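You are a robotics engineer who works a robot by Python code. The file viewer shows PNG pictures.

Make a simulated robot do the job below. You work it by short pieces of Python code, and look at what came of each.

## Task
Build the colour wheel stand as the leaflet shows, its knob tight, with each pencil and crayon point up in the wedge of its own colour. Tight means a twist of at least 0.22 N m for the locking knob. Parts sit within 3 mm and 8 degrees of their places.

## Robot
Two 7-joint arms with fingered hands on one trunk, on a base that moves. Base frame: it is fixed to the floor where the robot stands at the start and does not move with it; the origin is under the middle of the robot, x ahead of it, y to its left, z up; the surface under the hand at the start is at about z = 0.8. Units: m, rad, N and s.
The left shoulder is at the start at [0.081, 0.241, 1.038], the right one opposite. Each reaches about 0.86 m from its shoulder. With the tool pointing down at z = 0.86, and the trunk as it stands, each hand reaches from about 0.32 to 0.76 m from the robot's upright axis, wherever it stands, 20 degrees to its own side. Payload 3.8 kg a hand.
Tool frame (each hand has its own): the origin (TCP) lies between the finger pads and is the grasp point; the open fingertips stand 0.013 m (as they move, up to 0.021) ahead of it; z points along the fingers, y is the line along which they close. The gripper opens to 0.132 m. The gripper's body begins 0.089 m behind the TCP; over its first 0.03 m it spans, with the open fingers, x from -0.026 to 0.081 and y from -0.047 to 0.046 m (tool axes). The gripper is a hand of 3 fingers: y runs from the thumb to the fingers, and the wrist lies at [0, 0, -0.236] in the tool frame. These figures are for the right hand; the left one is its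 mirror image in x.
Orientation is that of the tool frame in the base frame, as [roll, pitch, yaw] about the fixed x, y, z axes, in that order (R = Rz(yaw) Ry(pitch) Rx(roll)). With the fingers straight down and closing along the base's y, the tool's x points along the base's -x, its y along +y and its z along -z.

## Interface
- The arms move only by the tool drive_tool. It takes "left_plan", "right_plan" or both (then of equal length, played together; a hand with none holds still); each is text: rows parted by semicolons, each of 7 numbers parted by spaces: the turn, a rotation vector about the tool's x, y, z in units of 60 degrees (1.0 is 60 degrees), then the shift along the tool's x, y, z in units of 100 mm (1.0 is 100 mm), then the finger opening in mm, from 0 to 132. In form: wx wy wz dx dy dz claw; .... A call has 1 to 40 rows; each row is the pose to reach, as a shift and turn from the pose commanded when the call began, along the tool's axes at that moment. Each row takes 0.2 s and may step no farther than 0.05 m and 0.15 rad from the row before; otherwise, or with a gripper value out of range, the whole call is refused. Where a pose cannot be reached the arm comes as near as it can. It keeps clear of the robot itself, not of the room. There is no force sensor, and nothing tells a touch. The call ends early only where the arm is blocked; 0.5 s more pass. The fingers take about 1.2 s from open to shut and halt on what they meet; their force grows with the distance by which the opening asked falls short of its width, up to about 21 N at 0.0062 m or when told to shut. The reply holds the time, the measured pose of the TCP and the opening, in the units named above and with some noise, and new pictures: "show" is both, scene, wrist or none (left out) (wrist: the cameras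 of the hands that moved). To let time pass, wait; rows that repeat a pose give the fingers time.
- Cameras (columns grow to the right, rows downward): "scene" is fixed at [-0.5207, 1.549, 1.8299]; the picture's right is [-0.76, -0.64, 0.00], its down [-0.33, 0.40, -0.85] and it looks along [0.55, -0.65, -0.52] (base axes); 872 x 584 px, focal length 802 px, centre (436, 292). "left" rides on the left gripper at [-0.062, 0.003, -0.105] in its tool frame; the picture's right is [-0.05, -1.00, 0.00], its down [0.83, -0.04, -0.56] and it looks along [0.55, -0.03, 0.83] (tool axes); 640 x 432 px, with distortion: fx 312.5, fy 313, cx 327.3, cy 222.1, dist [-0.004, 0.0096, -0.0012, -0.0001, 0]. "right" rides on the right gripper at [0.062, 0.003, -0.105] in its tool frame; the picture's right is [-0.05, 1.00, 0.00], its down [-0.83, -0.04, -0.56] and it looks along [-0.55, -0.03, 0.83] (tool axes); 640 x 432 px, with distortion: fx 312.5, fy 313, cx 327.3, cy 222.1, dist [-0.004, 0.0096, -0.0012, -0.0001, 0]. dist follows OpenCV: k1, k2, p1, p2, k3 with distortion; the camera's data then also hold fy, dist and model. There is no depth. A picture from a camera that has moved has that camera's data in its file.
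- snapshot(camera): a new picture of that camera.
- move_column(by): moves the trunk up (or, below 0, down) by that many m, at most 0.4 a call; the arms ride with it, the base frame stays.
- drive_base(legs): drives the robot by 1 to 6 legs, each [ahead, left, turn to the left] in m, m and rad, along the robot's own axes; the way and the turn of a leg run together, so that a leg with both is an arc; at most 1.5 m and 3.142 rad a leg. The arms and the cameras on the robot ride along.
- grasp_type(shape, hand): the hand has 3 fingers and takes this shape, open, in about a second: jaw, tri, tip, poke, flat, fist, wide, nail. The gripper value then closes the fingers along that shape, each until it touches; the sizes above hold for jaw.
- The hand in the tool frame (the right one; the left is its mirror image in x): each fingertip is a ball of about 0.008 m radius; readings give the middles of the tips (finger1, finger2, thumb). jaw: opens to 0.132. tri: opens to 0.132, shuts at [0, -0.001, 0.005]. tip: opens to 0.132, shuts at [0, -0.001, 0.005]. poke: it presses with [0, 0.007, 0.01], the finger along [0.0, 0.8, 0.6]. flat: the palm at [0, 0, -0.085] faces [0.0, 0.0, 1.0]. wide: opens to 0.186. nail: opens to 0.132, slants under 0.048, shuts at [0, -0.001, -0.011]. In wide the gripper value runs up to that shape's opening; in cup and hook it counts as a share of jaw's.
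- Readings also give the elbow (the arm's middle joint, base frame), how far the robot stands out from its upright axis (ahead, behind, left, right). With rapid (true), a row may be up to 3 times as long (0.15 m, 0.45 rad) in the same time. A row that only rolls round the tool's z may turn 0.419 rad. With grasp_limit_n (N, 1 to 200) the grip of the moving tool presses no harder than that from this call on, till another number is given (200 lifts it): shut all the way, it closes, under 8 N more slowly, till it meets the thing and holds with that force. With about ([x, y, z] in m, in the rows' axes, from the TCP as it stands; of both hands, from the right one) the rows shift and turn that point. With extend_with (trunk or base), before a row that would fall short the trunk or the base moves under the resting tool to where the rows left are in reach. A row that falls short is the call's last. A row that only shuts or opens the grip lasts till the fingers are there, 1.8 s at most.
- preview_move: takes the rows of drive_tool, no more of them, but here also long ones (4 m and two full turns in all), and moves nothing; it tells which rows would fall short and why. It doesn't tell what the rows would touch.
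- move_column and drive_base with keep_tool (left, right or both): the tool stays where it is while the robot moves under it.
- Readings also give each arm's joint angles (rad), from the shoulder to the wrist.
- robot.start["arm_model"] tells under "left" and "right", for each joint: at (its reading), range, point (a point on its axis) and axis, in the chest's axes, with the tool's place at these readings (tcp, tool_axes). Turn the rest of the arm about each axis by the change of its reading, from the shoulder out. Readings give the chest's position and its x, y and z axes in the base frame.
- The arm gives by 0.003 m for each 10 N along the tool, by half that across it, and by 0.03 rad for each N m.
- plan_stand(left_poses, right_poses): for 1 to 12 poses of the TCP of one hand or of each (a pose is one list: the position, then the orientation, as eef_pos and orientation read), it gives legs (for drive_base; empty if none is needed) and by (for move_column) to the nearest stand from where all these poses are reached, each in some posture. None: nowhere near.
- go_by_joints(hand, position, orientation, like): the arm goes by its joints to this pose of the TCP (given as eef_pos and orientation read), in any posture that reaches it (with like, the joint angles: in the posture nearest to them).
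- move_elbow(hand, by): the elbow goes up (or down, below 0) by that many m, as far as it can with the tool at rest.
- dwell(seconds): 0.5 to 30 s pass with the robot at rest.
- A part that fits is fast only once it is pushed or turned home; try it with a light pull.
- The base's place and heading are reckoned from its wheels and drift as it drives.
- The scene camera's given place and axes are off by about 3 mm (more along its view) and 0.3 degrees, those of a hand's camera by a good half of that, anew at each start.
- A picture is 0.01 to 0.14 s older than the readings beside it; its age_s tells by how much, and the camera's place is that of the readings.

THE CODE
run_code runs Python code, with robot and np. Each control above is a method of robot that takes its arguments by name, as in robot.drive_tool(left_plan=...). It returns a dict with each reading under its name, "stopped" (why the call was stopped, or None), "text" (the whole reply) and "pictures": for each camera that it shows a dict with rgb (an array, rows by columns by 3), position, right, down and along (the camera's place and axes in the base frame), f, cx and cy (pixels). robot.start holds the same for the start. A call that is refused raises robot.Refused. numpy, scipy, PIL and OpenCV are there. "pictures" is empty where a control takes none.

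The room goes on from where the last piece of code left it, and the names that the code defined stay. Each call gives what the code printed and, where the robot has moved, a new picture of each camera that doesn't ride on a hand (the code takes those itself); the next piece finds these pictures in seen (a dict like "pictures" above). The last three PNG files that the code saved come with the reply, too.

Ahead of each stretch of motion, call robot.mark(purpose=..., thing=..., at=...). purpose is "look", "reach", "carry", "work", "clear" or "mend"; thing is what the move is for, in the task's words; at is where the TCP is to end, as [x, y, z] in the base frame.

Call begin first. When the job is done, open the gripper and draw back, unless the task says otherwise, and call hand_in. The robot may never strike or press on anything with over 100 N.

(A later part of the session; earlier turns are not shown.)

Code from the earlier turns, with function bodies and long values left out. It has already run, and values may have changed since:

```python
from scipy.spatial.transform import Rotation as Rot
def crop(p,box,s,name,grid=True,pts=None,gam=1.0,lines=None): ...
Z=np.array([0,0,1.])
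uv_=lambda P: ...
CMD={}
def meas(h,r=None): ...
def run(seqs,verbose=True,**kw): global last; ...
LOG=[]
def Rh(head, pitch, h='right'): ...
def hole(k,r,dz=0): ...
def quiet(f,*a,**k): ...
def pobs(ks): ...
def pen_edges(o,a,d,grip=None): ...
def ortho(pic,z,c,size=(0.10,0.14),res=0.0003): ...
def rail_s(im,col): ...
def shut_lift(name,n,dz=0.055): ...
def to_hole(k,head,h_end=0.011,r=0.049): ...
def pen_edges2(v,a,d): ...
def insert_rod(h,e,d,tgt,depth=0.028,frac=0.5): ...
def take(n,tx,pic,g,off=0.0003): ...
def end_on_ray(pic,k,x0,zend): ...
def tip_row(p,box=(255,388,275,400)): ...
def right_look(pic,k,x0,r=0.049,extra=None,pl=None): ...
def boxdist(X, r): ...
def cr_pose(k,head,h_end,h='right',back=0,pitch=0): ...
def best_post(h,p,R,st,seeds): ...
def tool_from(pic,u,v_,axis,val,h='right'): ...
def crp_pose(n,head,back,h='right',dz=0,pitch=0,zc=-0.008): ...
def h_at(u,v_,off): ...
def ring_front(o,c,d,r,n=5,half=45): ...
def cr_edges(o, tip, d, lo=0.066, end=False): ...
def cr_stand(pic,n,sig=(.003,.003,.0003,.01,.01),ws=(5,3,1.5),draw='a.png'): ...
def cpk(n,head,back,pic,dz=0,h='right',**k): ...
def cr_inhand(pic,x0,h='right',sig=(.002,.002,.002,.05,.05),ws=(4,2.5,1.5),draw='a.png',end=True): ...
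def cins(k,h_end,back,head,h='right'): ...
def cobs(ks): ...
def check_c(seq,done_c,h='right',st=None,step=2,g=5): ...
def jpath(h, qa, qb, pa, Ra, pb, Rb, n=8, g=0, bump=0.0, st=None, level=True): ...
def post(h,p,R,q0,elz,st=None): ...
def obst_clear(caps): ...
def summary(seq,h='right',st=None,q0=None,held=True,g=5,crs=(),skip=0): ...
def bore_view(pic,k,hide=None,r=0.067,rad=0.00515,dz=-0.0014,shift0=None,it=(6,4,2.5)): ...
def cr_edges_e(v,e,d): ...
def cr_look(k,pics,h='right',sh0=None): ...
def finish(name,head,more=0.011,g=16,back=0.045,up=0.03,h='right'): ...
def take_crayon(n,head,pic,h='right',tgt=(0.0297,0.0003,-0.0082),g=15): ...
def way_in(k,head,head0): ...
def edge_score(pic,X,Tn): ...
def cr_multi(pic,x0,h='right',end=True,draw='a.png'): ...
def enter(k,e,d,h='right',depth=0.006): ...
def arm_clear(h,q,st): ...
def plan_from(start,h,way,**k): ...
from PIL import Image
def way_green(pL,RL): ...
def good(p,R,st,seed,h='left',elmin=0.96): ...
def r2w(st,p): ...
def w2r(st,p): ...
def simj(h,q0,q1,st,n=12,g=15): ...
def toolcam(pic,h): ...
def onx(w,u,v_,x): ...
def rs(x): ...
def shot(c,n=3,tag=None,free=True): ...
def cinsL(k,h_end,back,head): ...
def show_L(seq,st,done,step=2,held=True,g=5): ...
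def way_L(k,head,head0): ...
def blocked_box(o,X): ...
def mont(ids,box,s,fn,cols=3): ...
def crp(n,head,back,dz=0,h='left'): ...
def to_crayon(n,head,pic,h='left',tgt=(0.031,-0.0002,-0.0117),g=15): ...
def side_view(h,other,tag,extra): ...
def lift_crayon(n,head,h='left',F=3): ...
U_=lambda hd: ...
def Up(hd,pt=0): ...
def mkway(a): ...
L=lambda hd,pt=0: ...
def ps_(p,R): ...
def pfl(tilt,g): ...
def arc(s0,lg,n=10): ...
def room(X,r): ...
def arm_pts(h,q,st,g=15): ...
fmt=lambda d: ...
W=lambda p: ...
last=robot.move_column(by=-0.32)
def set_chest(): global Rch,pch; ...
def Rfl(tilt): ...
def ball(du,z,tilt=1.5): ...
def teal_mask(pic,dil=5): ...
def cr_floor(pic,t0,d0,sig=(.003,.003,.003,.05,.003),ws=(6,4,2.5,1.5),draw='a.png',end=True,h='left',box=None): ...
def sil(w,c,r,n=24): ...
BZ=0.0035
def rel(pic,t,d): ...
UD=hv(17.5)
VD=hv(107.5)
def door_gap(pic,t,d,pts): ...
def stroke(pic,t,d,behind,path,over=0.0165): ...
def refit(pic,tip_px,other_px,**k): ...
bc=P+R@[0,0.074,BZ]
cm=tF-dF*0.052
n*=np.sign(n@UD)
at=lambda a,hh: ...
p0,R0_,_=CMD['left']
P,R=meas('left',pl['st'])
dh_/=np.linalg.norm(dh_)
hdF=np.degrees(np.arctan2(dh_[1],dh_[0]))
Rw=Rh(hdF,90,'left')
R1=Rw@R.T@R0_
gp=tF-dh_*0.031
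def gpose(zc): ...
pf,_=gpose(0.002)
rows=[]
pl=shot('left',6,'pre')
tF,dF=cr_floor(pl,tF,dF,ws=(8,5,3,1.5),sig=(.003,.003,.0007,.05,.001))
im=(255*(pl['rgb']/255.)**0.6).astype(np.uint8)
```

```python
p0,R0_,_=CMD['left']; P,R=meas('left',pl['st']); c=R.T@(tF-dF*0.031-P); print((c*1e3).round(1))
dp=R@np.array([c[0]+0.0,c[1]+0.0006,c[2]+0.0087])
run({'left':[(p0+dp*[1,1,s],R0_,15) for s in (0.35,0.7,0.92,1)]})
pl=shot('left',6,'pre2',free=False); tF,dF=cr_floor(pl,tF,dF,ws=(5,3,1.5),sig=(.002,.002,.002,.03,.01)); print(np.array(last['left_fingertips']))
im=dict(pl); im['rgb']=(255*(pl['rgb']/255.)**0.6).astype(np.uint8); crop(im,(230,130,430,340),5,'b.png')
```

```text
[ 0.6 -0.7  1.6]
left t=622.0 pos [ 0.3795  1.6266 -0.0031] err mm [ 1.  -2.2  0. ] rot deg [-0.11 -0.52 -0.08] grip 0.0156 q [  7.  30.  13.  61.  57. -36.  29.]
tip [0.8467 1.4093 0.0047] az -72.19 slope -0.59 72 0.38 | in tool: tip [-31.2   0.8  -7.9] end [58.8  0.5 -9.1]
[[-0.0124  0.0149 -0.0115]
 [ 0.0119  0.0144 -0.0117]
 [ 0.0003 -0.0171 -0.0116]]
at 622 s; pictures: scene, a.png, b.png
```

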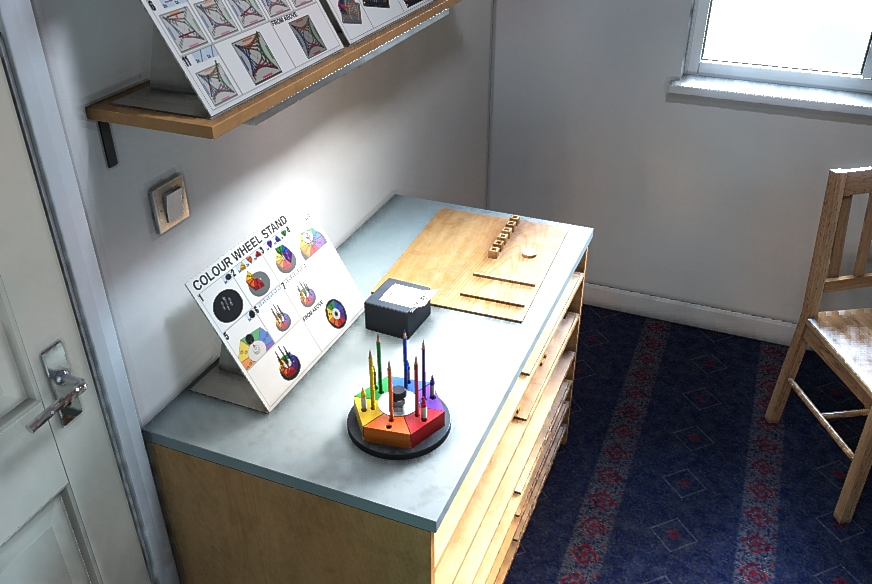

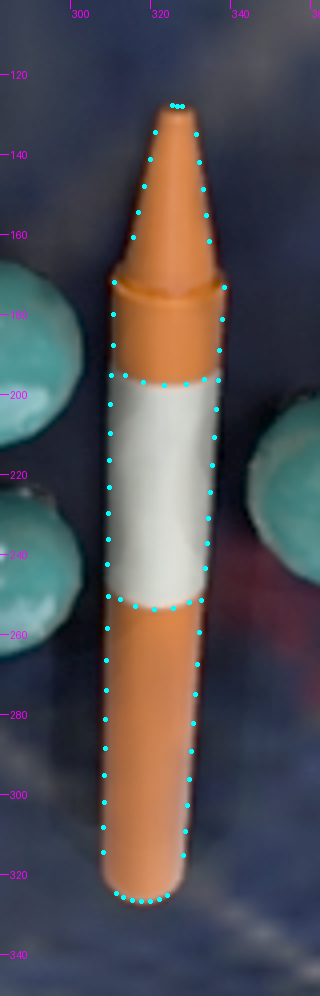

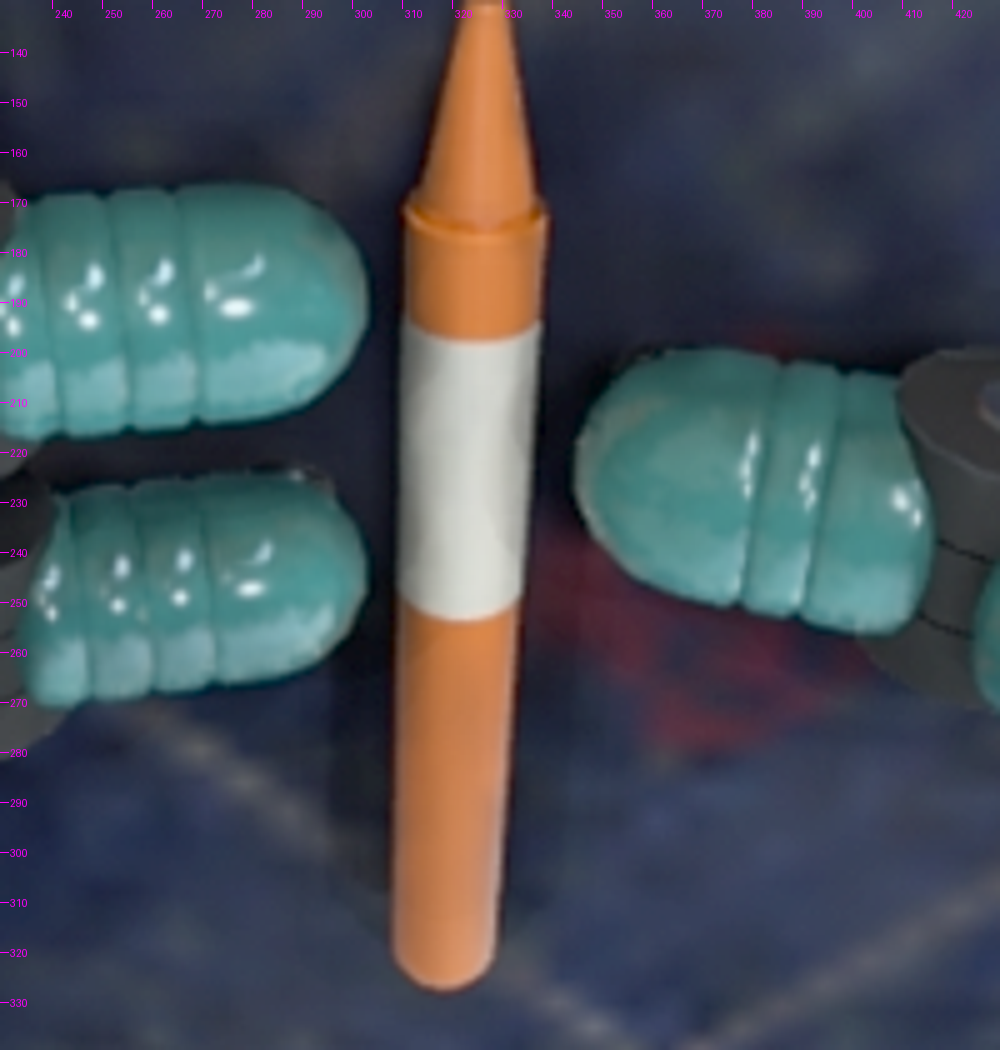

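```python
p0,R0_,_=CMD['left']; p1=p0-Z*0.0013
run({'left':[(p1,R0_,15),(p1,R0_,0),(p1,R0_,0)]},grasp_limit_n=3)
pl=shot('left',5,'closed',free=False); a_,d_,x_=cr_multi(pl,[0.031,0,-0.009,0,0],'left',draw='b.png'); print(np.array(last['left_fingertips']))
```

```text
left t=623.0 pos [ 0.3826  1.6254 -0.0034] err mm [ 4.1 -3.4  1. ] rot deg [-0.07 -0.07 -0.14] grip 0.0058 q [  8.  31.  13.  61.  57. -36.  29.]
crayon in hand: tip 30.3 y -1.17 z -7.62 yaw 0.56 pitch -0.87 end [59.6 -1.8 -8.5] 57 0.39
[[-0.0117  0.0097 -0.0103]
 [ 0.0118  0.0105 -0.0112]
 [-0.0004 -0.0126 -0.0114]]
at 623 s; pictures: scene, b.png
```

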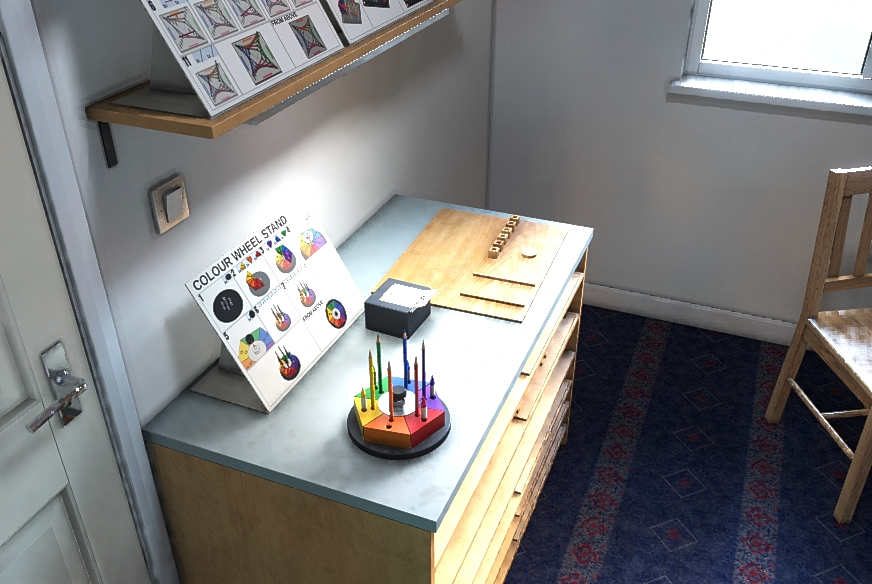

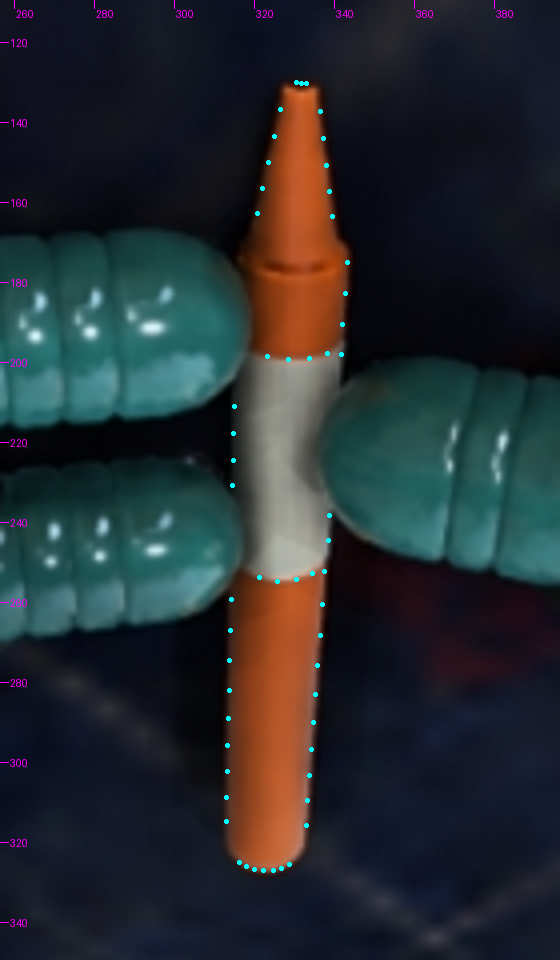

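```python
p0,R0_,_=CMD['left']; robot.mark(purpose='carry',thing='orange crayon',at=[float(x) for x in hole(2,0.067,0.044)])
run({'left':[(p0+Z*z-UD*b,R0_,0) for z,b in ((0.003,0),(0.009,0),(0.017,0.002),(0.026,0.008),(0.032,0.016))]})
pl=shot('left',5,'lifted'); ca,cd,cx=cr_multi(pl,x_,'left',draw='b.png'); print(np.array(last['left_fingertips']))
```

```text
left t=624.5 pos [0.365  1.6211 0.0262] err mm [ 1.7 -2.9 -1.4] rot deg [-0.09 -0.02  0.09] grip 0.0 q [  1.  30.  14.  73.  52. -40.  37.]
crayon in hand: tip 29.8 y -2.73 z -5.33 yaw -0.33 pitch 0.22 end [60.2 -2.4 -5.1] 10 0.66
[[-0.0121  0.0054 -0.0102]
 [ 0.0121  0.0054 -0.0107]
 [ 0.0001 -0.007  -0.0116]]
at 624 s; pictures: scene, b.png
```

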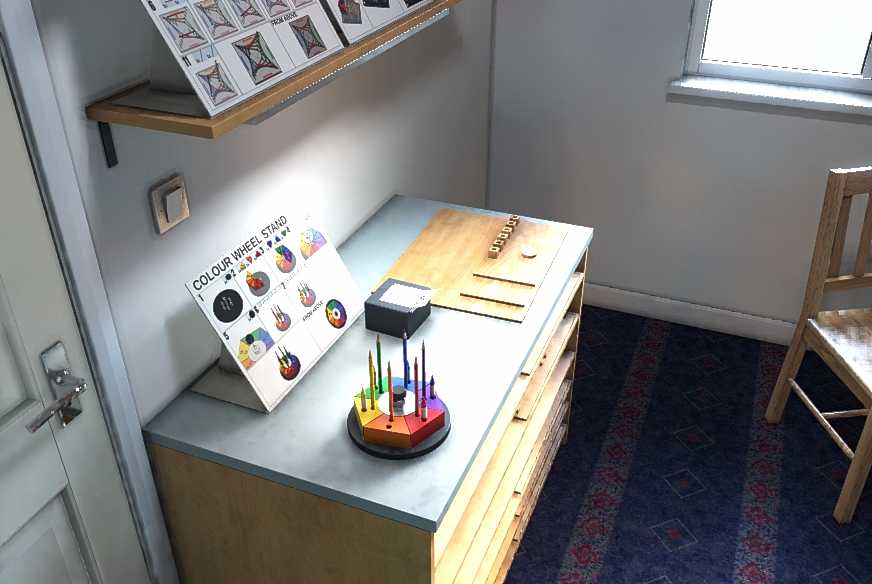

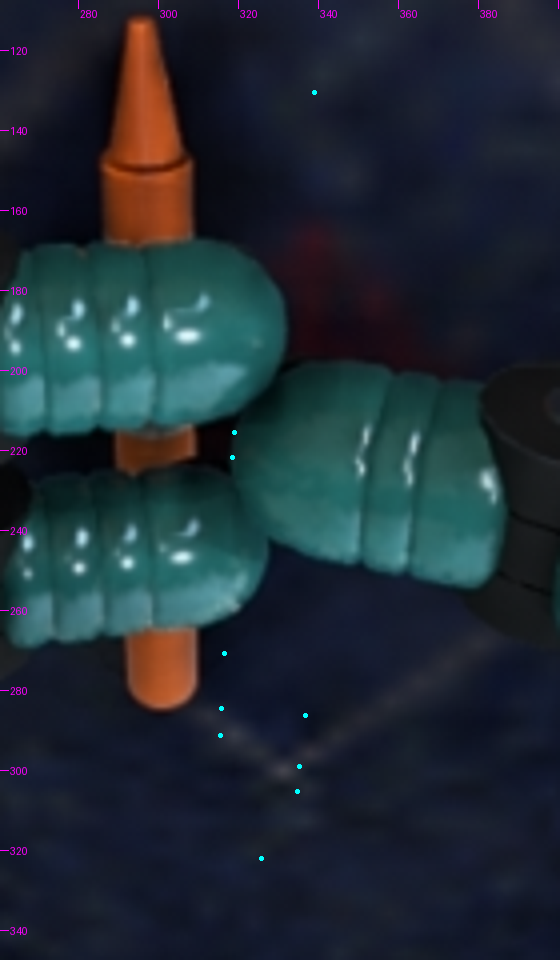

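```python
tF,dF=refit(pl,(295.5,112),(301,278)); 
p0,R0_,_=CMD['left']; P,R=meas('left',pl['st']); c=R.T@(tF-dF*0.031-P); print((c*1e3).round(1))
dh_=dF*[1,1,0]; hdF=np.degrees(np.arctan2(dh_[1],dh_[0])); Rw=Rh(hdF,90,'left'); R1=Rw@R.T@R0_
gp=tF-dF*0.031; gp[2]=0.0048
pf=p0+(gp-Rw@[0,-0.0003,-0.0005]-P); print((pf-p0).round(4))
robot.mark(purpose='mend',thing='orange crayon',at=[float(x) for x in pf-Z*0.008])
run({'left':[(p0+(pf-p0)*[a,a,b],R1,g) for a,b,g in ((0.3,0.05,12),(0.7,0.25,18),(0.95,0.6,18),(1,0.9,18),(1,1,18))]},grasp_limit_n=8)
pl=shot('left',6,'pre3'); tF,dF=cr_floor(pl,tF,dF,ws=(8,5,3,1.5),sig=(.003,.003,.001,.05,.001)); print(np.array(last['left_fingertips']))
```

```text
tip [0.8432 1.4127 0.0061] az -70.90 slope -0.01 37 0.47 | in tool: tip [-28.1  12.8  20.5] end [61.8 10.5 20.7]
[ 2.9 12.  20.6]
[ 0.0108  0.0065 -0.0224]
left t=625.8 pos [0.3768 1.628  0.0063] err mm [ 2.7 -2.5  1.1] rot deg [-0.47 -0.13  0.09] grip 0.0177 q [  5.  30.  13.  64.  57. -37.  31.]
tip [0.8431 1.4128 0.0042] az -70.86 slope -1.08 72 0.33 | in tool: tip [-30.9  -0.4   1.2] end [59.1 -0.4 -0.9]
[[-0.012   0.0164 -0.0109]
 [ 0.0126  0.0172 -0.011 ]
 [ 0.0001 -0.0178 -0.0117]]
at 626 s; pictures: scene, a.png
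```

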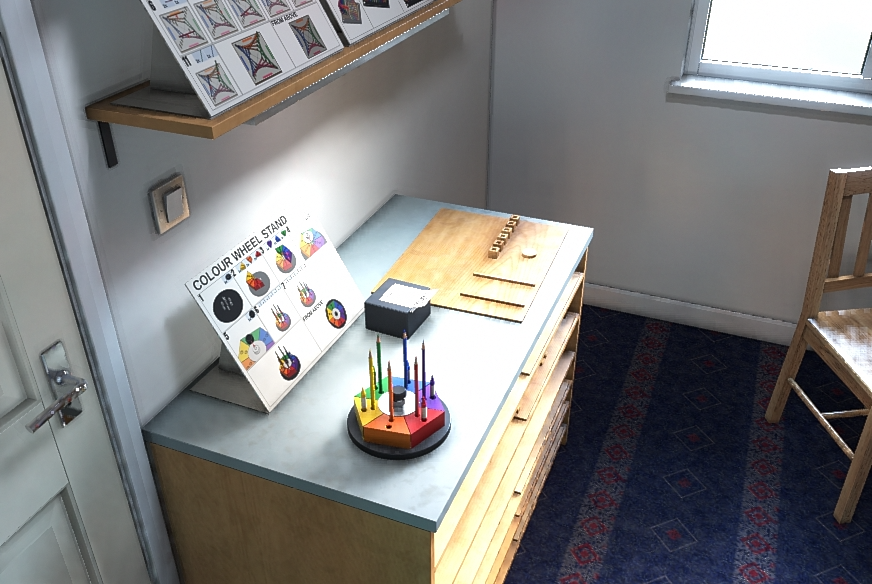

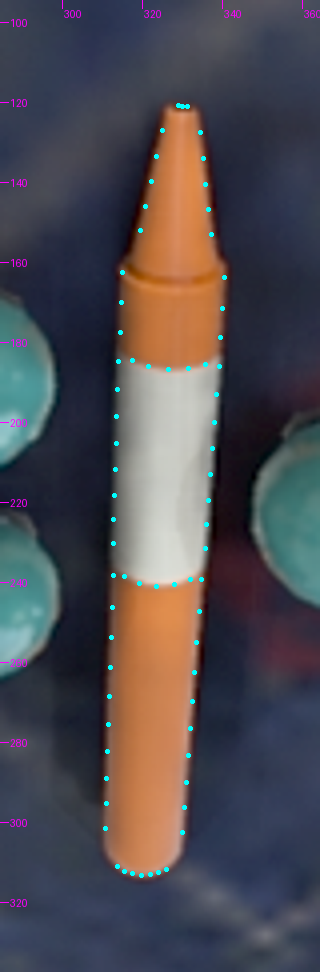

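```python
pl=shot('left',3,'pre4')
from PIL import Image
Image.fromarray(pl['rgb']).resize((1280,864),Image.LANCZOS).save('a.png')
ps=robot.snapshot(camera='scene')
Image.fromarray(ps['pictures']['scene']['rgb']).save('b.png')
```

```text
at 626 s; pictures: a.png, b.png
```

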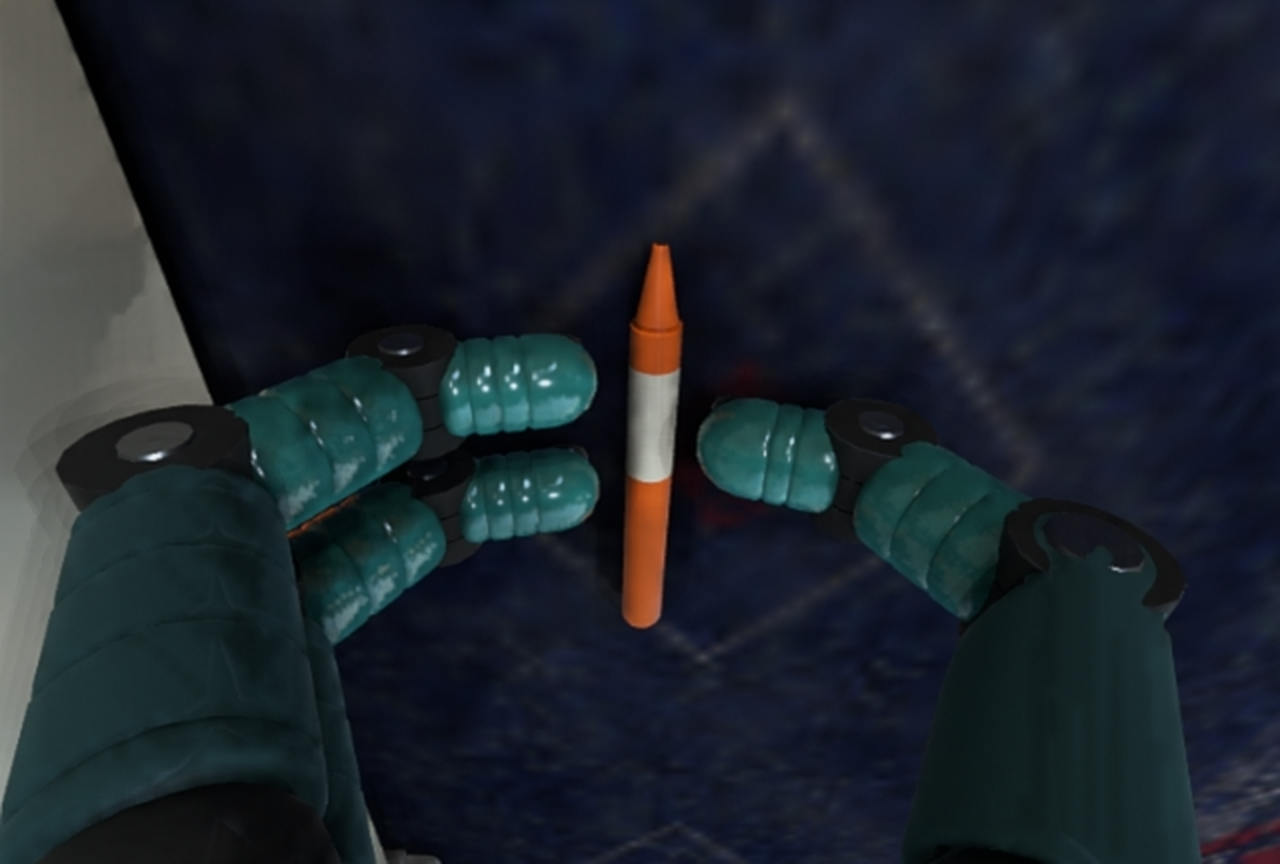

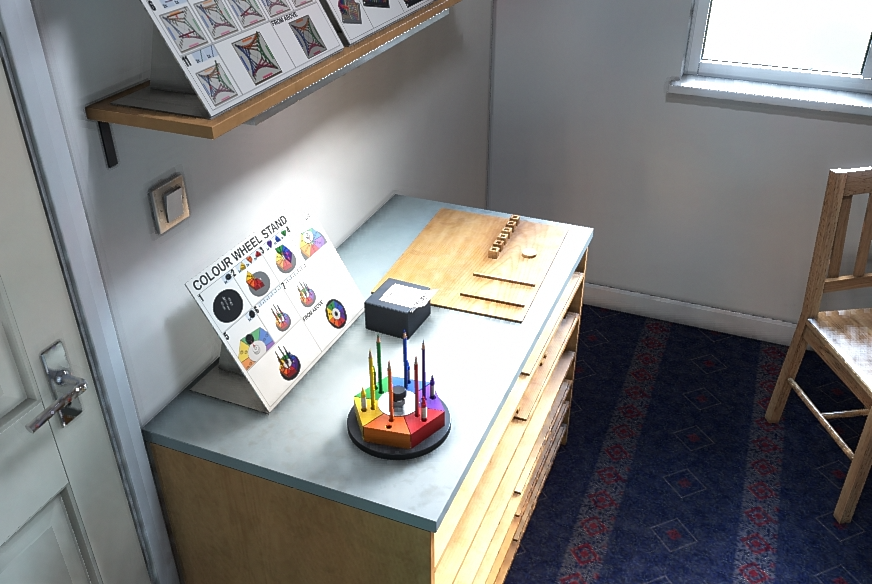

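```python
ca,cd,cx=cr_multi(pl,[0.031,0,0.0005,0,0],'left')
p0,R0_,_=CMD['left']
robot.mark(purpose='mend',thing='orange crayon',at=[float(p0[0]),float(p0[1]),-0.003])
run({'left':[(p0-Z*s,R0_,18) for s in (0.005,0.008)]},grasp_limit_n=8)
pl=shot('left',3,'down',free=False)
ca,cd,cx=cr_multi(pl,[0.031,0,-0.007,0,0],'left')
print(last['left_eef_pos'],last['left_fingertips'],last['left_grip_width'])
```

```text
crayon in hand: tip 30.2 y -0.42 z 1.54 yaw -0.05 pitch -1.92 end [59.7 -0.4 -0.5] 72 0.25
left t=626.6 pos [ 0.3754  1.6279 -0.003 ] err mm [ 1.3 -2.6 -0.2] rot deg [-0.41 -0.12  0.09] grip 0.0178 q [  7.  30.  13.  61.  58. -36.  29.]
crayon in hand: tip 31.5 y -0.55 z -7.57 yaw -0.04 pitch -1.24 end [58.5 -0.5 -8.8] 72 0.37
[ 0.3757  1.6278 -0.004 ] [[-0.012, 0.0164, -0.0109], [0.0126, 0.0172, -0.011], [0.0001, -0.0178, -0.0117]] 0.0178
at 627 s; pictures: scene, a.png
```

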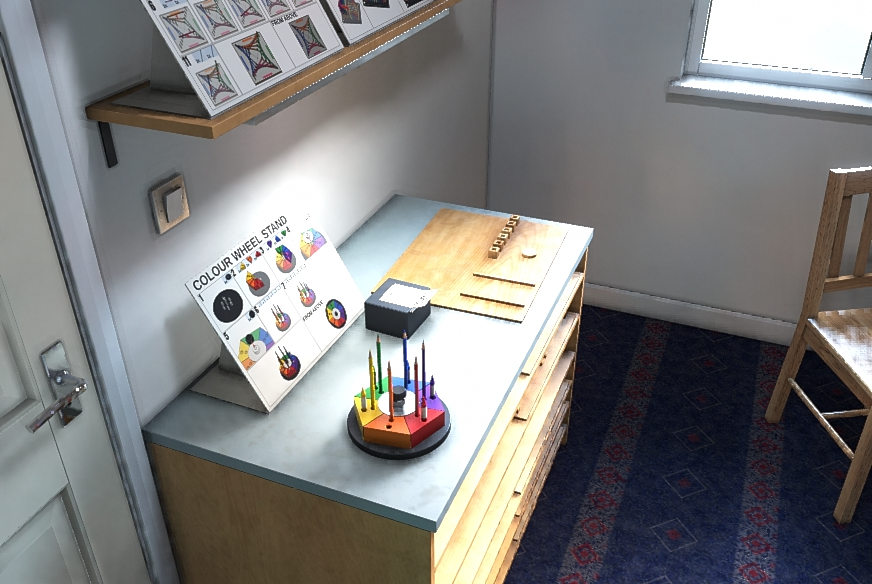

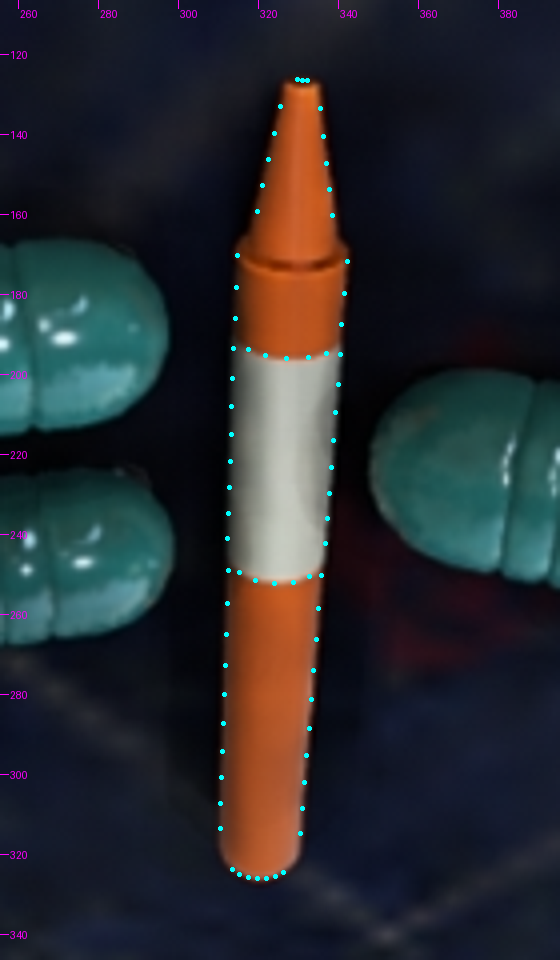

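```python
p0,R0_,_=CMD['left']
run({'left':[(p0,R0_,0)]},grasp_limit_n=8)
pl=shot('left',3,'shut',free=False)
ca,cd,cx=cr_multi(pl,[0.031,0,-0.008,0,0],'left')
print(last['left_eef_pos'],last['left_fingertips'],last['left_grip_width'])
Image.fromarray(pl['rgb']).resize((1280,864),Image.LANCZOS).save('b.png')
```

```text
left t=627.7 pos [ 0.3757  1.6279 -0.003 ] err mm [ 1.6 -2.6 -0.2] rot deg [-0.47 -0.13 -0.14] grip 0.0057 q [  7.  30.  13.  61.  58. -36.  29.]
crayon in hand: tip 32.0 y -0.32 z -8.64 yaw 0.03 pitch -0.67 end [58.  -0.4 -9.3] 52 0.23
[ 0.376   1.6279 -0.0041] [[-0.0111, 0.0105, -0.0117], [0.0117, 0.0101, -0.011], [0.0002, -0.0118, -0.0124]] 0.0057
at 628 s; pictures: scene, a.png, b.png
```

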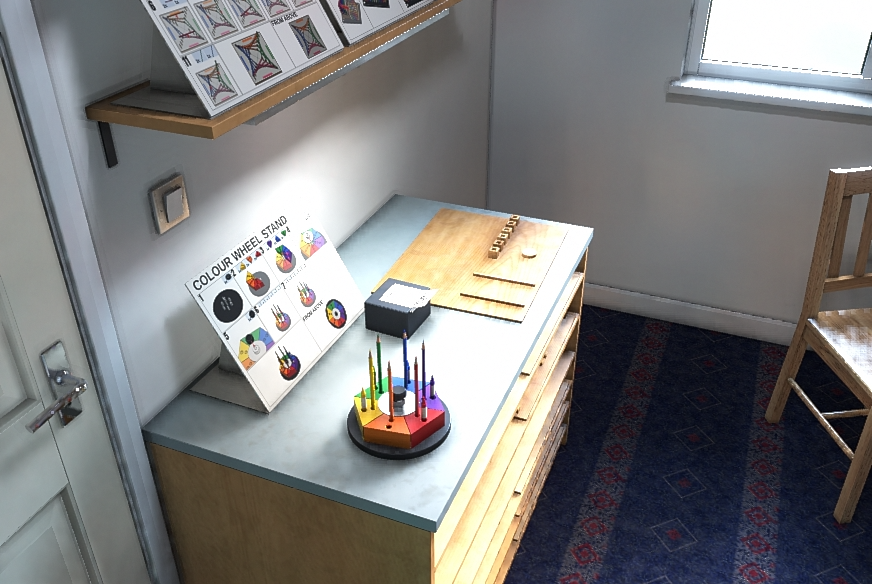

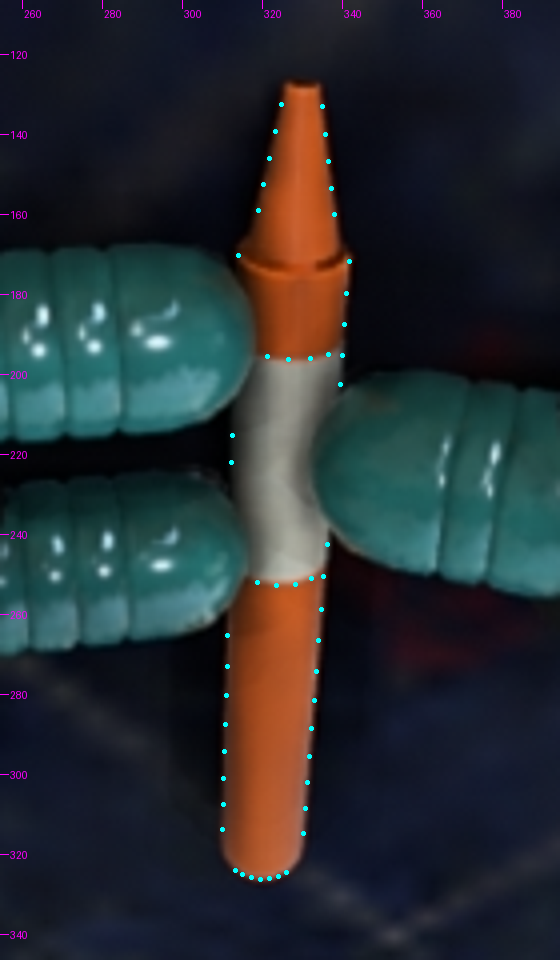

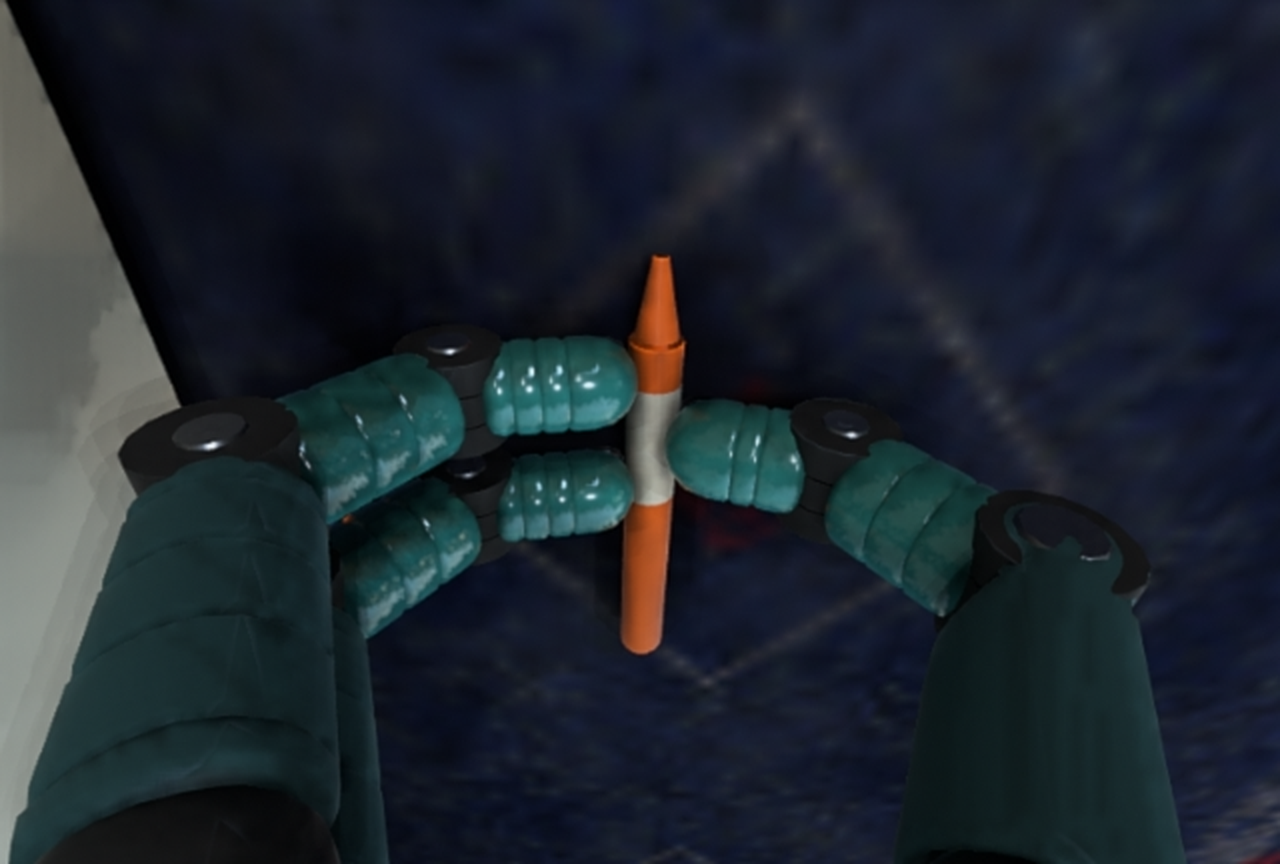

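```python
p0,R0_,_=CMD['left']
robot.mark(purpose='mend',thing='orange crayon',at=[float(p0[0]),float(p0[1]),0.027])
run({'left':[(p0+Z*s,R0_,0) for s in (0.002,0.005,0.010,0.016,0.023,0.030)]})
pl=shot('left',3,'lift',free=False)
ca,cd,cx=cr_multi(pl,[0.031,0,-0.007,0,0],'left')
print(last['left_eef_pos'],last['left_fingertips'],last['left_grip_width'])
Image.fromarray(pl['rgb']).resize((1280,864),Image.LANCZOS).save('b.png')
```

```text
left t=629.3 pos [0.3765 1.6292 0.0271] err mm [ 2.4 -1.3 -0.1] rot deg [-0.37 -0.23  0.04] grip 0.0034 q [  2.  31.  14.  71.  55. -39.  35.]
crayon in hand: tip 30.7 y -0.40 z -5.71 yaw -0.09 pitch -1.53 end [59.3 -0.3 -7.3] 51 0.47
[0.3757 1.6292 0.0268] [[-0.012, 0.0087, -0.0117], [0.0118, 0.0091, -0.0111], [-0.0001, -0.0108, -0.0115]] 0.0034
at 629 s; pictures: scene, a.png, b.png
```

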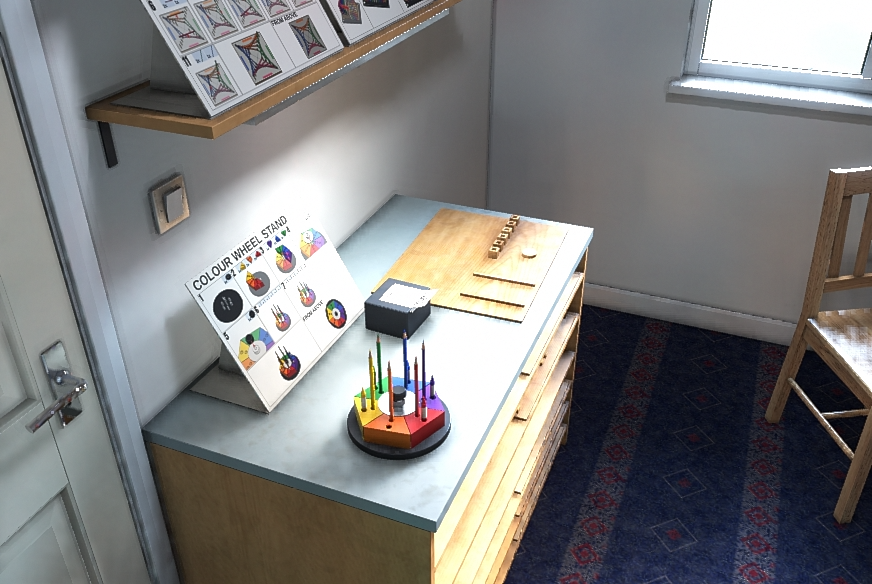

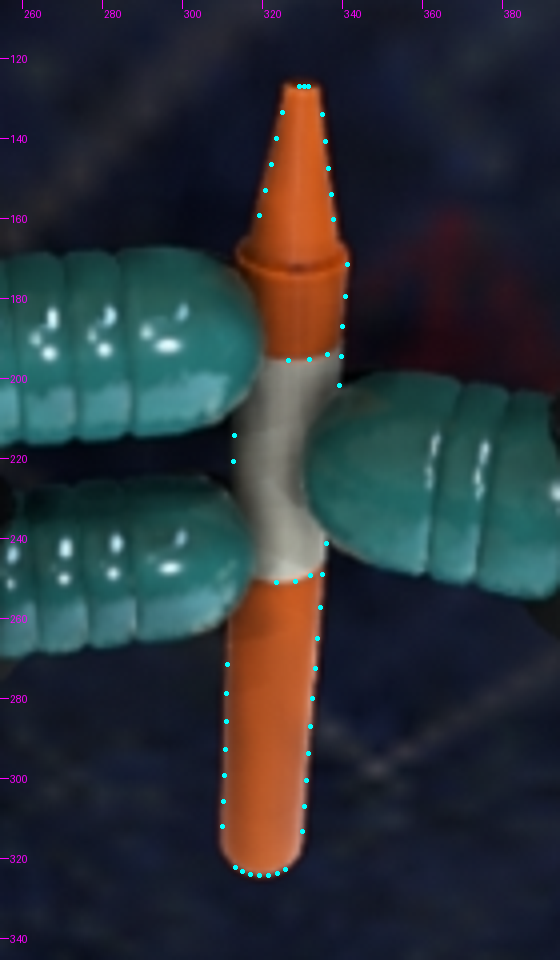

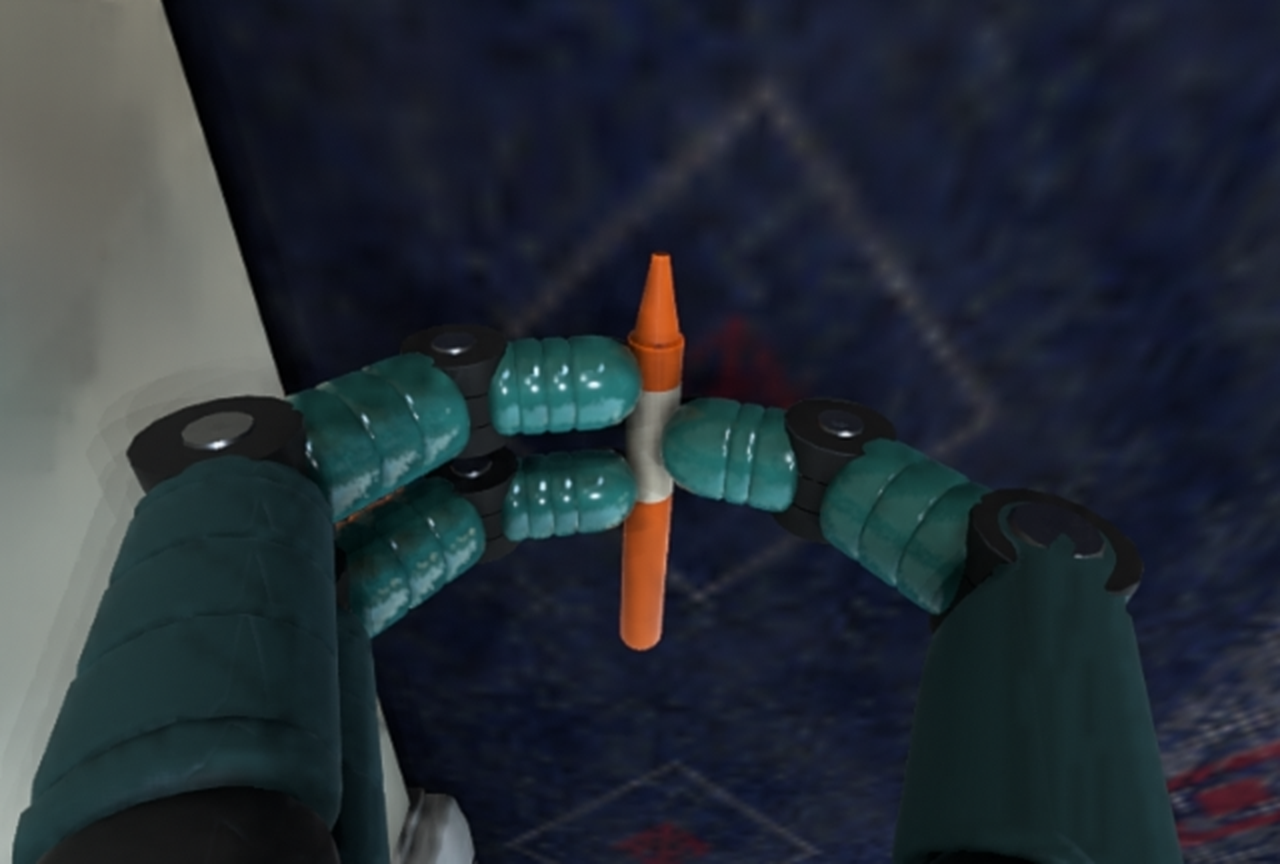

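```python
for i in range(8):
    p=shot('left',3,None,free=False)
    a_,d_,x_=quiet(cr_inhand,p,cx,'left',ws=(1.5,1.5),draw=None)
    st=p['st']
    print(st.get('clock'),st['left_grip_width'],np.round(np.array(st['left_fingertips'])*1e3,1).tolist(),(x_[:3]*1e3).round(2),np.degrees(x_[3:]).round(2))
crop(p,(270,150,390,290),7,'a.png')
```

```text
629.3 0.0034 [[-12.0, 8.7, -11.7], [11.8, 9.1, -11.1], [-0.1, -10.8, -11.5]] [30.65 -0.4  -5.71] [-0.09 -1.53]
629.3 0.0034 [[-12.0, 8.7, -11.7], [11.8, 9.1, -11.1], [-0.1, -10.8, -11.5]] [30.65 -0.4  -5.7 ] [-0.09 -1.54]
629.3 0.0034 [[-12.0, 8.7, -11.7], [11.8, 9.1, -11.1], [-0.1, -10.8, -11.5]] [30.65 -0.4  -5.71] [-0.09 -1.53]
629.3 0.0034 [[-12.0, 8.7, -11.7], [11.8, 9.1, -11.1], [-0.1, -10.8, -11.5]] [30.64 -0.4  -5.69] [-0.09 -1.54]
629.3 0.0034 [[-12.0, 8.7, -11.7], [11.8, 9.1, -11.1], [-0.1, -10.8, -11.5]] [30.65 -0.4  -5.69] [-0.09 -1.54]
629.3 0.0034 [[-12.0, 8.7, -11.7], [11.8, 9.1, -11.1], [-0.1, -10.8, -11.5]] [30.65 -0.4  -5.71] [-0.09 -1.53]
629.3 0.0034 [[-12.0, 8.7, -11.7], [11.8, 9.1, -11.1], [-0.1, -10.8, -11.5]] [30.65 -0.4  -5.71] [-0.09 -1.53]
629.3 0.0034 [[-12.0, 8.7, -11.7], [11.8, 9.1, -11.1], [-0.1, -10.8, -11.5]] [30.65 -0.4  -5.7 ] [-0.09 -1.54]
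at 629 s; pictures: a.png
```

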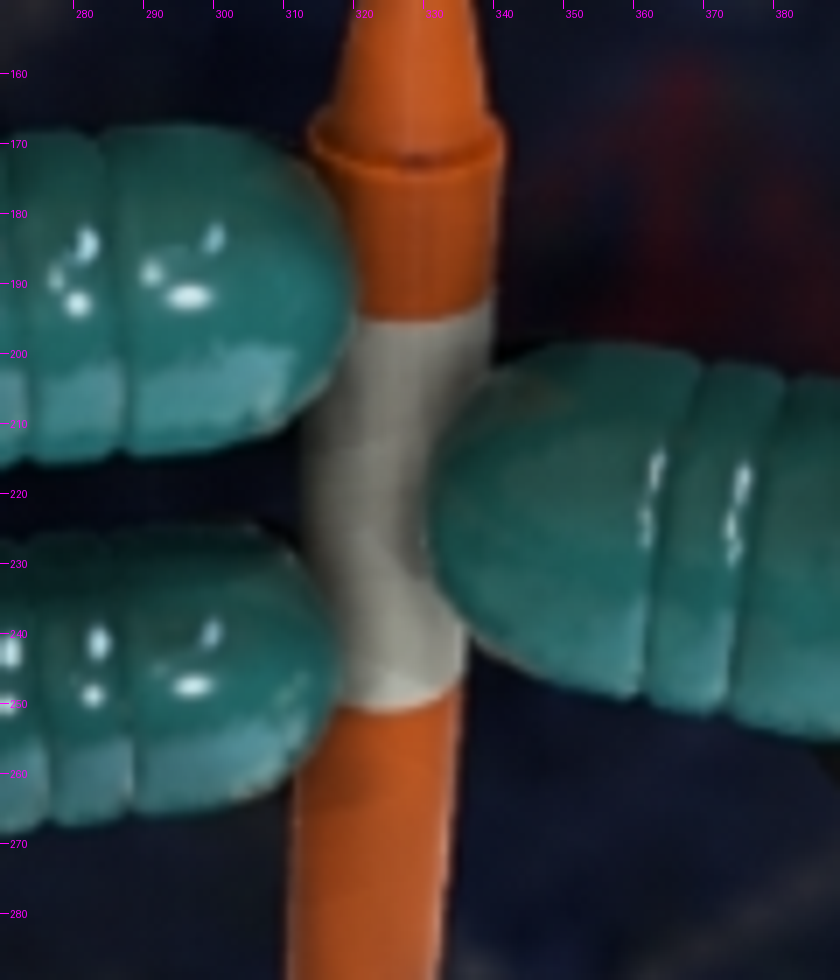

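```python
prevk=None
for i,p in enumerate(LOG):
    if p['cam'] not in ('left','right'): continue
    st=p['st']; h=p['cam']; w=st.get(h+'_grip_width'); 
    if st.get(h+'_shape')!='nail' or w>0.0105: continue
    T=np.array(st[h+'_fingertips'])*1e3
    k=(st['clock'],h)
    if k==prevk: continue
    prevk=k
    print(i,st['clock'],h,p['tag'],'w %.1f'%(w*1e3),'y',T[:,1].round(1),'z',T[:,2].round(1),'pos',np.round(st[h+'_eef_pos'],2))
```

```text
194 348.6 right on5 w 6.6 y [ 10.5  11.2 -11.8] z [-10.8 -10.9 -12. ] pos [0.36 0.34 0.8 ]
195 350.5 right on6 w 2.9 y [ 8.5  7.9 -9.7] z [-12.4 -12.  -12.7] pos [0.36 0.34 0.83]
196 355.3 right on7 w 2.4 y [ 8.5  7.9 -9.7] z [-12.4 -12.  -12.7] pos [0.28 0.67 1.03]
198 357.0 right on8 w 2.4 y [ 8.5  7.9 -9.7] z [-12.4 -12.  -12.7] pos [0.28 0.74 0.98]
200 358.9 right on9 w 0.1 y [ 6.8  6.7 -8.8] z [-10.7 -10.9 -12.4] pos [0.28 0.74 0.94]
205 369.2 right green w 3.8 y [  8.4   9.4 -10.2] z [-11.6 -11.  -12.6] pos [0.39 0.14 0.85]
206 376.9 right g5 w 1.2 y [ 7.7  9.1 -8.6] z [-10.8 -10.6 -12.1] pos [0.34 0.66 1.01]
207 378.2 right g6 w 1.2 y [ 7.7  9.1 -8.6] z [-10.8 -10.6 -12.1] pos [0.35 0.69 0.97]
209 380.3 right g7 w 0.8 y [ 7.7  9.1 -8.6] z [-10.8 -10.6 -12.1] pos [0.35 0.69 0.93]
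214 389.7 right red w 2.9 y [ 8.7  8.5 -8.8] z [-12.2 -10.3 -13.9] pos [0.42 0.19 0.87]
215 397.9 right r5 w 2.7 y [ 8.7  8.7 -8.8] z [-12.2 -11.9 -13.9] pos [0.25 0.67 0.98]
216 399.0 right r6 w 2.7 y [ 8.7  8.7 -8.8] z [-12.2 -11.9 -13.9] pos [0.25 0.7  0.94]
218 400.6 right r7 w 2.7 y [ 8.4  8.7 -8.8] z [-12.1 -11.9 -13.9] pos [0.25 0.7  0.91]
222 413.1 right purple w 0.4 y [  7.    6.1 -10.5] z [-10.8 -10.4 -11.9] pos [0.41 0.27 0.94]
223 418.7 right u5 w 0.2 y [ 7.   7.5 -9.4] z [-10.8 -10.3 -11.4] pos [0.27 0.64 1.  ]
224 419.6 right u6 w 0.2 y [ 7.   7.5 -9.4] z [-10.8 -10.3 -11.4] pos [0.27 0.66 0.97]
226 421.5 right u7 w 0.2 y [ 8.   7.5 -9.3] z [-10.7 -10.3 -12. ] pos [0.27 0.65 0.93]
228 422.1 right u8 w 0.2 y [ 8.   7.5 -9.3] z [-10.7 -10.3 -12. ] pos [0.27 0.66 0.94]
230 422.5 right u9 w 0.2 y [ 8.   7.5 -9.3] z [-10.7 -10.9 -12. ] pos [0.27 0.66 0.94]
232 423.4 right u10 w 0.2 y [  7.2   6.5 -10.2] z [-11.2 -10.6 -11.3] pos [0.27 0.66 0.93]
237 435.3 right blue w 1.7 y [ 8.2  8.2 -9.6] z [-11.4 -11.1 -12. ] pos [0.41 0.27 0.94]
238 440.8 right b5 w 0.5 y [ 8.2  8.2 -9.6] z [-11.4 -11.1 -12. ] pos [0.32 0.64 1.  ]
239 441.7 right b6 w 0.5 y [ 8.2  8.2 -9.6] z [-11.4 -11.1 -12. ] pos [0.32 0.65 0.97]
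241 442.1 right b7 w 0.5 y [ 8.2  8.2 -9.6] z [-11.4 -11.1 -12. ] pos [0.32 0.65 0.96]
243 443.6 right b8 w 0.1 y [ 6.9  7.2 -9.6] z [-11.2 -11.4 -12. ] pos [0.32 0.65 0.93]
249 453.0 right cp3 w 4.7 y [  8.9   9.2 -10.6] z [-11.1 -11.2 -13.8] pos [ 0.58 -0.02  0.91]
250 457.7 right cp4 w 4.0 y [  8.9   9.  -12.2] z [-11.1 -10.7 -11.9] pos [0.26 0.64 0.92]
252 459.1 right cp5 w 2.7 y [  7.5   9.  -10.8] z [-11.  -10.7 -12.8] pos [0.26 0.64 0.91]
257 469.6 right cblue w 5.9 y [ 10.   10.7 -12. ] z [-10.6 -10.9 -12.2] pos [ 0.59 -0.06  0.91]
258 474.4 right cb4 w 4.4 y [  9.5  10.7 -12.2] z [-11.5 -10.9 -11.2] pos [0.33 0.64 0.92]
260 475.8 right in w 2.8 y [  6.9   7.9 -10.5] z [-12.  -12.1 -12.3] pos [0.33 0.64 0.91]
265 490.1 right cgreen w 5.5 y [ 10.8  10.1 -12. ] z [-11.4 -11.4 -12.2] pos [0.55 0.06 0.91]
266 494.4 right gway w 5.6 y [ 10.8  10.1 -12. ] z [-11.4 -11.4 -12.2] pos [0.4  0.66 0.97]
268 495.7 right gway3 w 5.6 y [ 10.8  10.1 -12. ] z [-11.4 -11.4 -12.2] pos [0.4  0.66 0.97]
269 497.2 right ghover w 5.6 y [ 10.8  10.1 -12. ] z [-11.4 -11.4 -12.2] pos [0.36 0.69 0.92]
272 498.7 right in w 3.2 y [  7.8   8.  -10.2] z [-11.6 -11.6 -13.3] pos [0.36 0.7  0.9 ]
283 520.3 left corange w 2.8 y [  8.6   9.  -12.2] z [-10.6 -11.9 -12.3] pos [ 0.61 -0.09  0.91]
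285 528.5 left oway2 w 0.3 y [ 4.3  4.1 -6.4] z [-10.4 -12.  -13.4] pos [0.24 0.77 0.97]
296 545.0 left cred w 5.8 y [ 10.   10.5 -12.6] z [-10.5 -11.  -12. ] pos [ 0.64 -0.13  0.91]
298 547.3 left rway w 5.8 y [ 10.   10.5 -12.6] z [-10.5 -11.  -12. ] pos [0.62 0.12 0.99]
299 553.3 left rhover w 5.4 y [ 10.    9.8 -12.6] z [-10.5 -11.3 -12. ] pos [0.24 0.7  0.92]
301 554.8 left in w 4.2 y [  9.3   8.9 -12.1] z [-11.2 -11.3 -11.7] pos [0.24 0.7  0.9 ]
308 567.5 left cyellow w 5.8 y [ 11.   10.7 -12.1] z [-10.2 -11.5 -11.7] pos [0.59 0.02 0.91]
309 571.3 left yway w 5.9 y [  9.5  10.8 -12.1] z [-11.2 -10.1 -11.7] pos [0.53 0.2  1.1 ]
310 577.9 left yway2 w 5.6 y [ 11.2  11.  -12.1] z [-10.3 -10.7 -11.7] pos [0.34 0.77 1.1 ]
311 580.2 left yhover w 5.6 y [ 10.6  10.6 -12.1] z [-10.3 -11.  -11.7] pos [0.33 0.75 0.92]
312 581.2 left yh2 w 5.5 y [ 10.6  10.4 -12.1] z [-10.3 -10.5 -11.7] pos [0.33 0.74 0.91]
313 582.5 left in w 4.8 y [  9.9  10.1 -10.5] z [-10.9 -11.4 -11.9] pos [0.33 0.74 0.9 ]
315 583.5 left yin2 w 4.3 y [  9.1   8.8 -10.5] z [-11.1 -11.3 -11.9] pos [0.33 0.74 0.89]
331 623.0 left closed w 5.8 y [  9.7  10.5 -12.6] z [-10.3 -11.2 -11.4] pos [ 0.38  1.63 -0.  ]
332 624.5 left lifted w 0.0 y [ 5.4  5.4 -7. ] z [-10.2 -10.7 -11.6] pos [0.36 1.62 0.03]
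336 627.7 left shut w 5.7 y [ 10.5  10.1 -11.8] z [-11.7 -11.  -12.4] pos [ 0.38  1.63 -0.  ]
337 629.3 left lift w 3.4 y [  8.7   9.1 -10.8] z [-11.7 -11.1 -11.5] pos [0.38 1.63 0.03]
at 629 s; pictures: none, as the robot has not moved
```

```python
pA=shot('left',4,'liftA',free=False)
last=robot.dwell(seconds=3)
pB=shot('left',4,'liftB',free=False)
for p in (pA,pB):
    a_,d_,x_=quiet(cr_inhand,p,cx,'left',ws=(1.5,1.5),draw=None)
    st=p['st']
    print(st.get('clock'),st['left_grip_width'],np.round(np.array(st['left_fingertips'])*1e3,1).tolist(),(x_[:3]*1e3).round(2),np.degrees(x_[3:]).round(2))
A=pA['rgb'][110:340,260:400].astype(float);B=pB['rgb'][110:340,260:400].astype(float)
Image.fromarray(np.hstack([A,B,np.clip(128+(B-A)*4,0,255)]).astype(np.uint8)).resize((1680,920),Image.LANCZOS).save('a.png')
```

```text
629.3 0.0034 [[-12.0, 8.7, -11.7], [11.8, 9.1, -11.1], [-0.1, -10.8, -11.5]] [30.64 -0.4  -5.69] [-0.09 -1.54]
632.3 0.0034 [[-12.0, 8.7, -11.7], [11.8, 9.1, -11.1], [-0.1, -10.8, -11.5]] [30.66 -0.4  -5.72] [-0.08 -1.52]
at 632 s; pictures: scene, a.png
```

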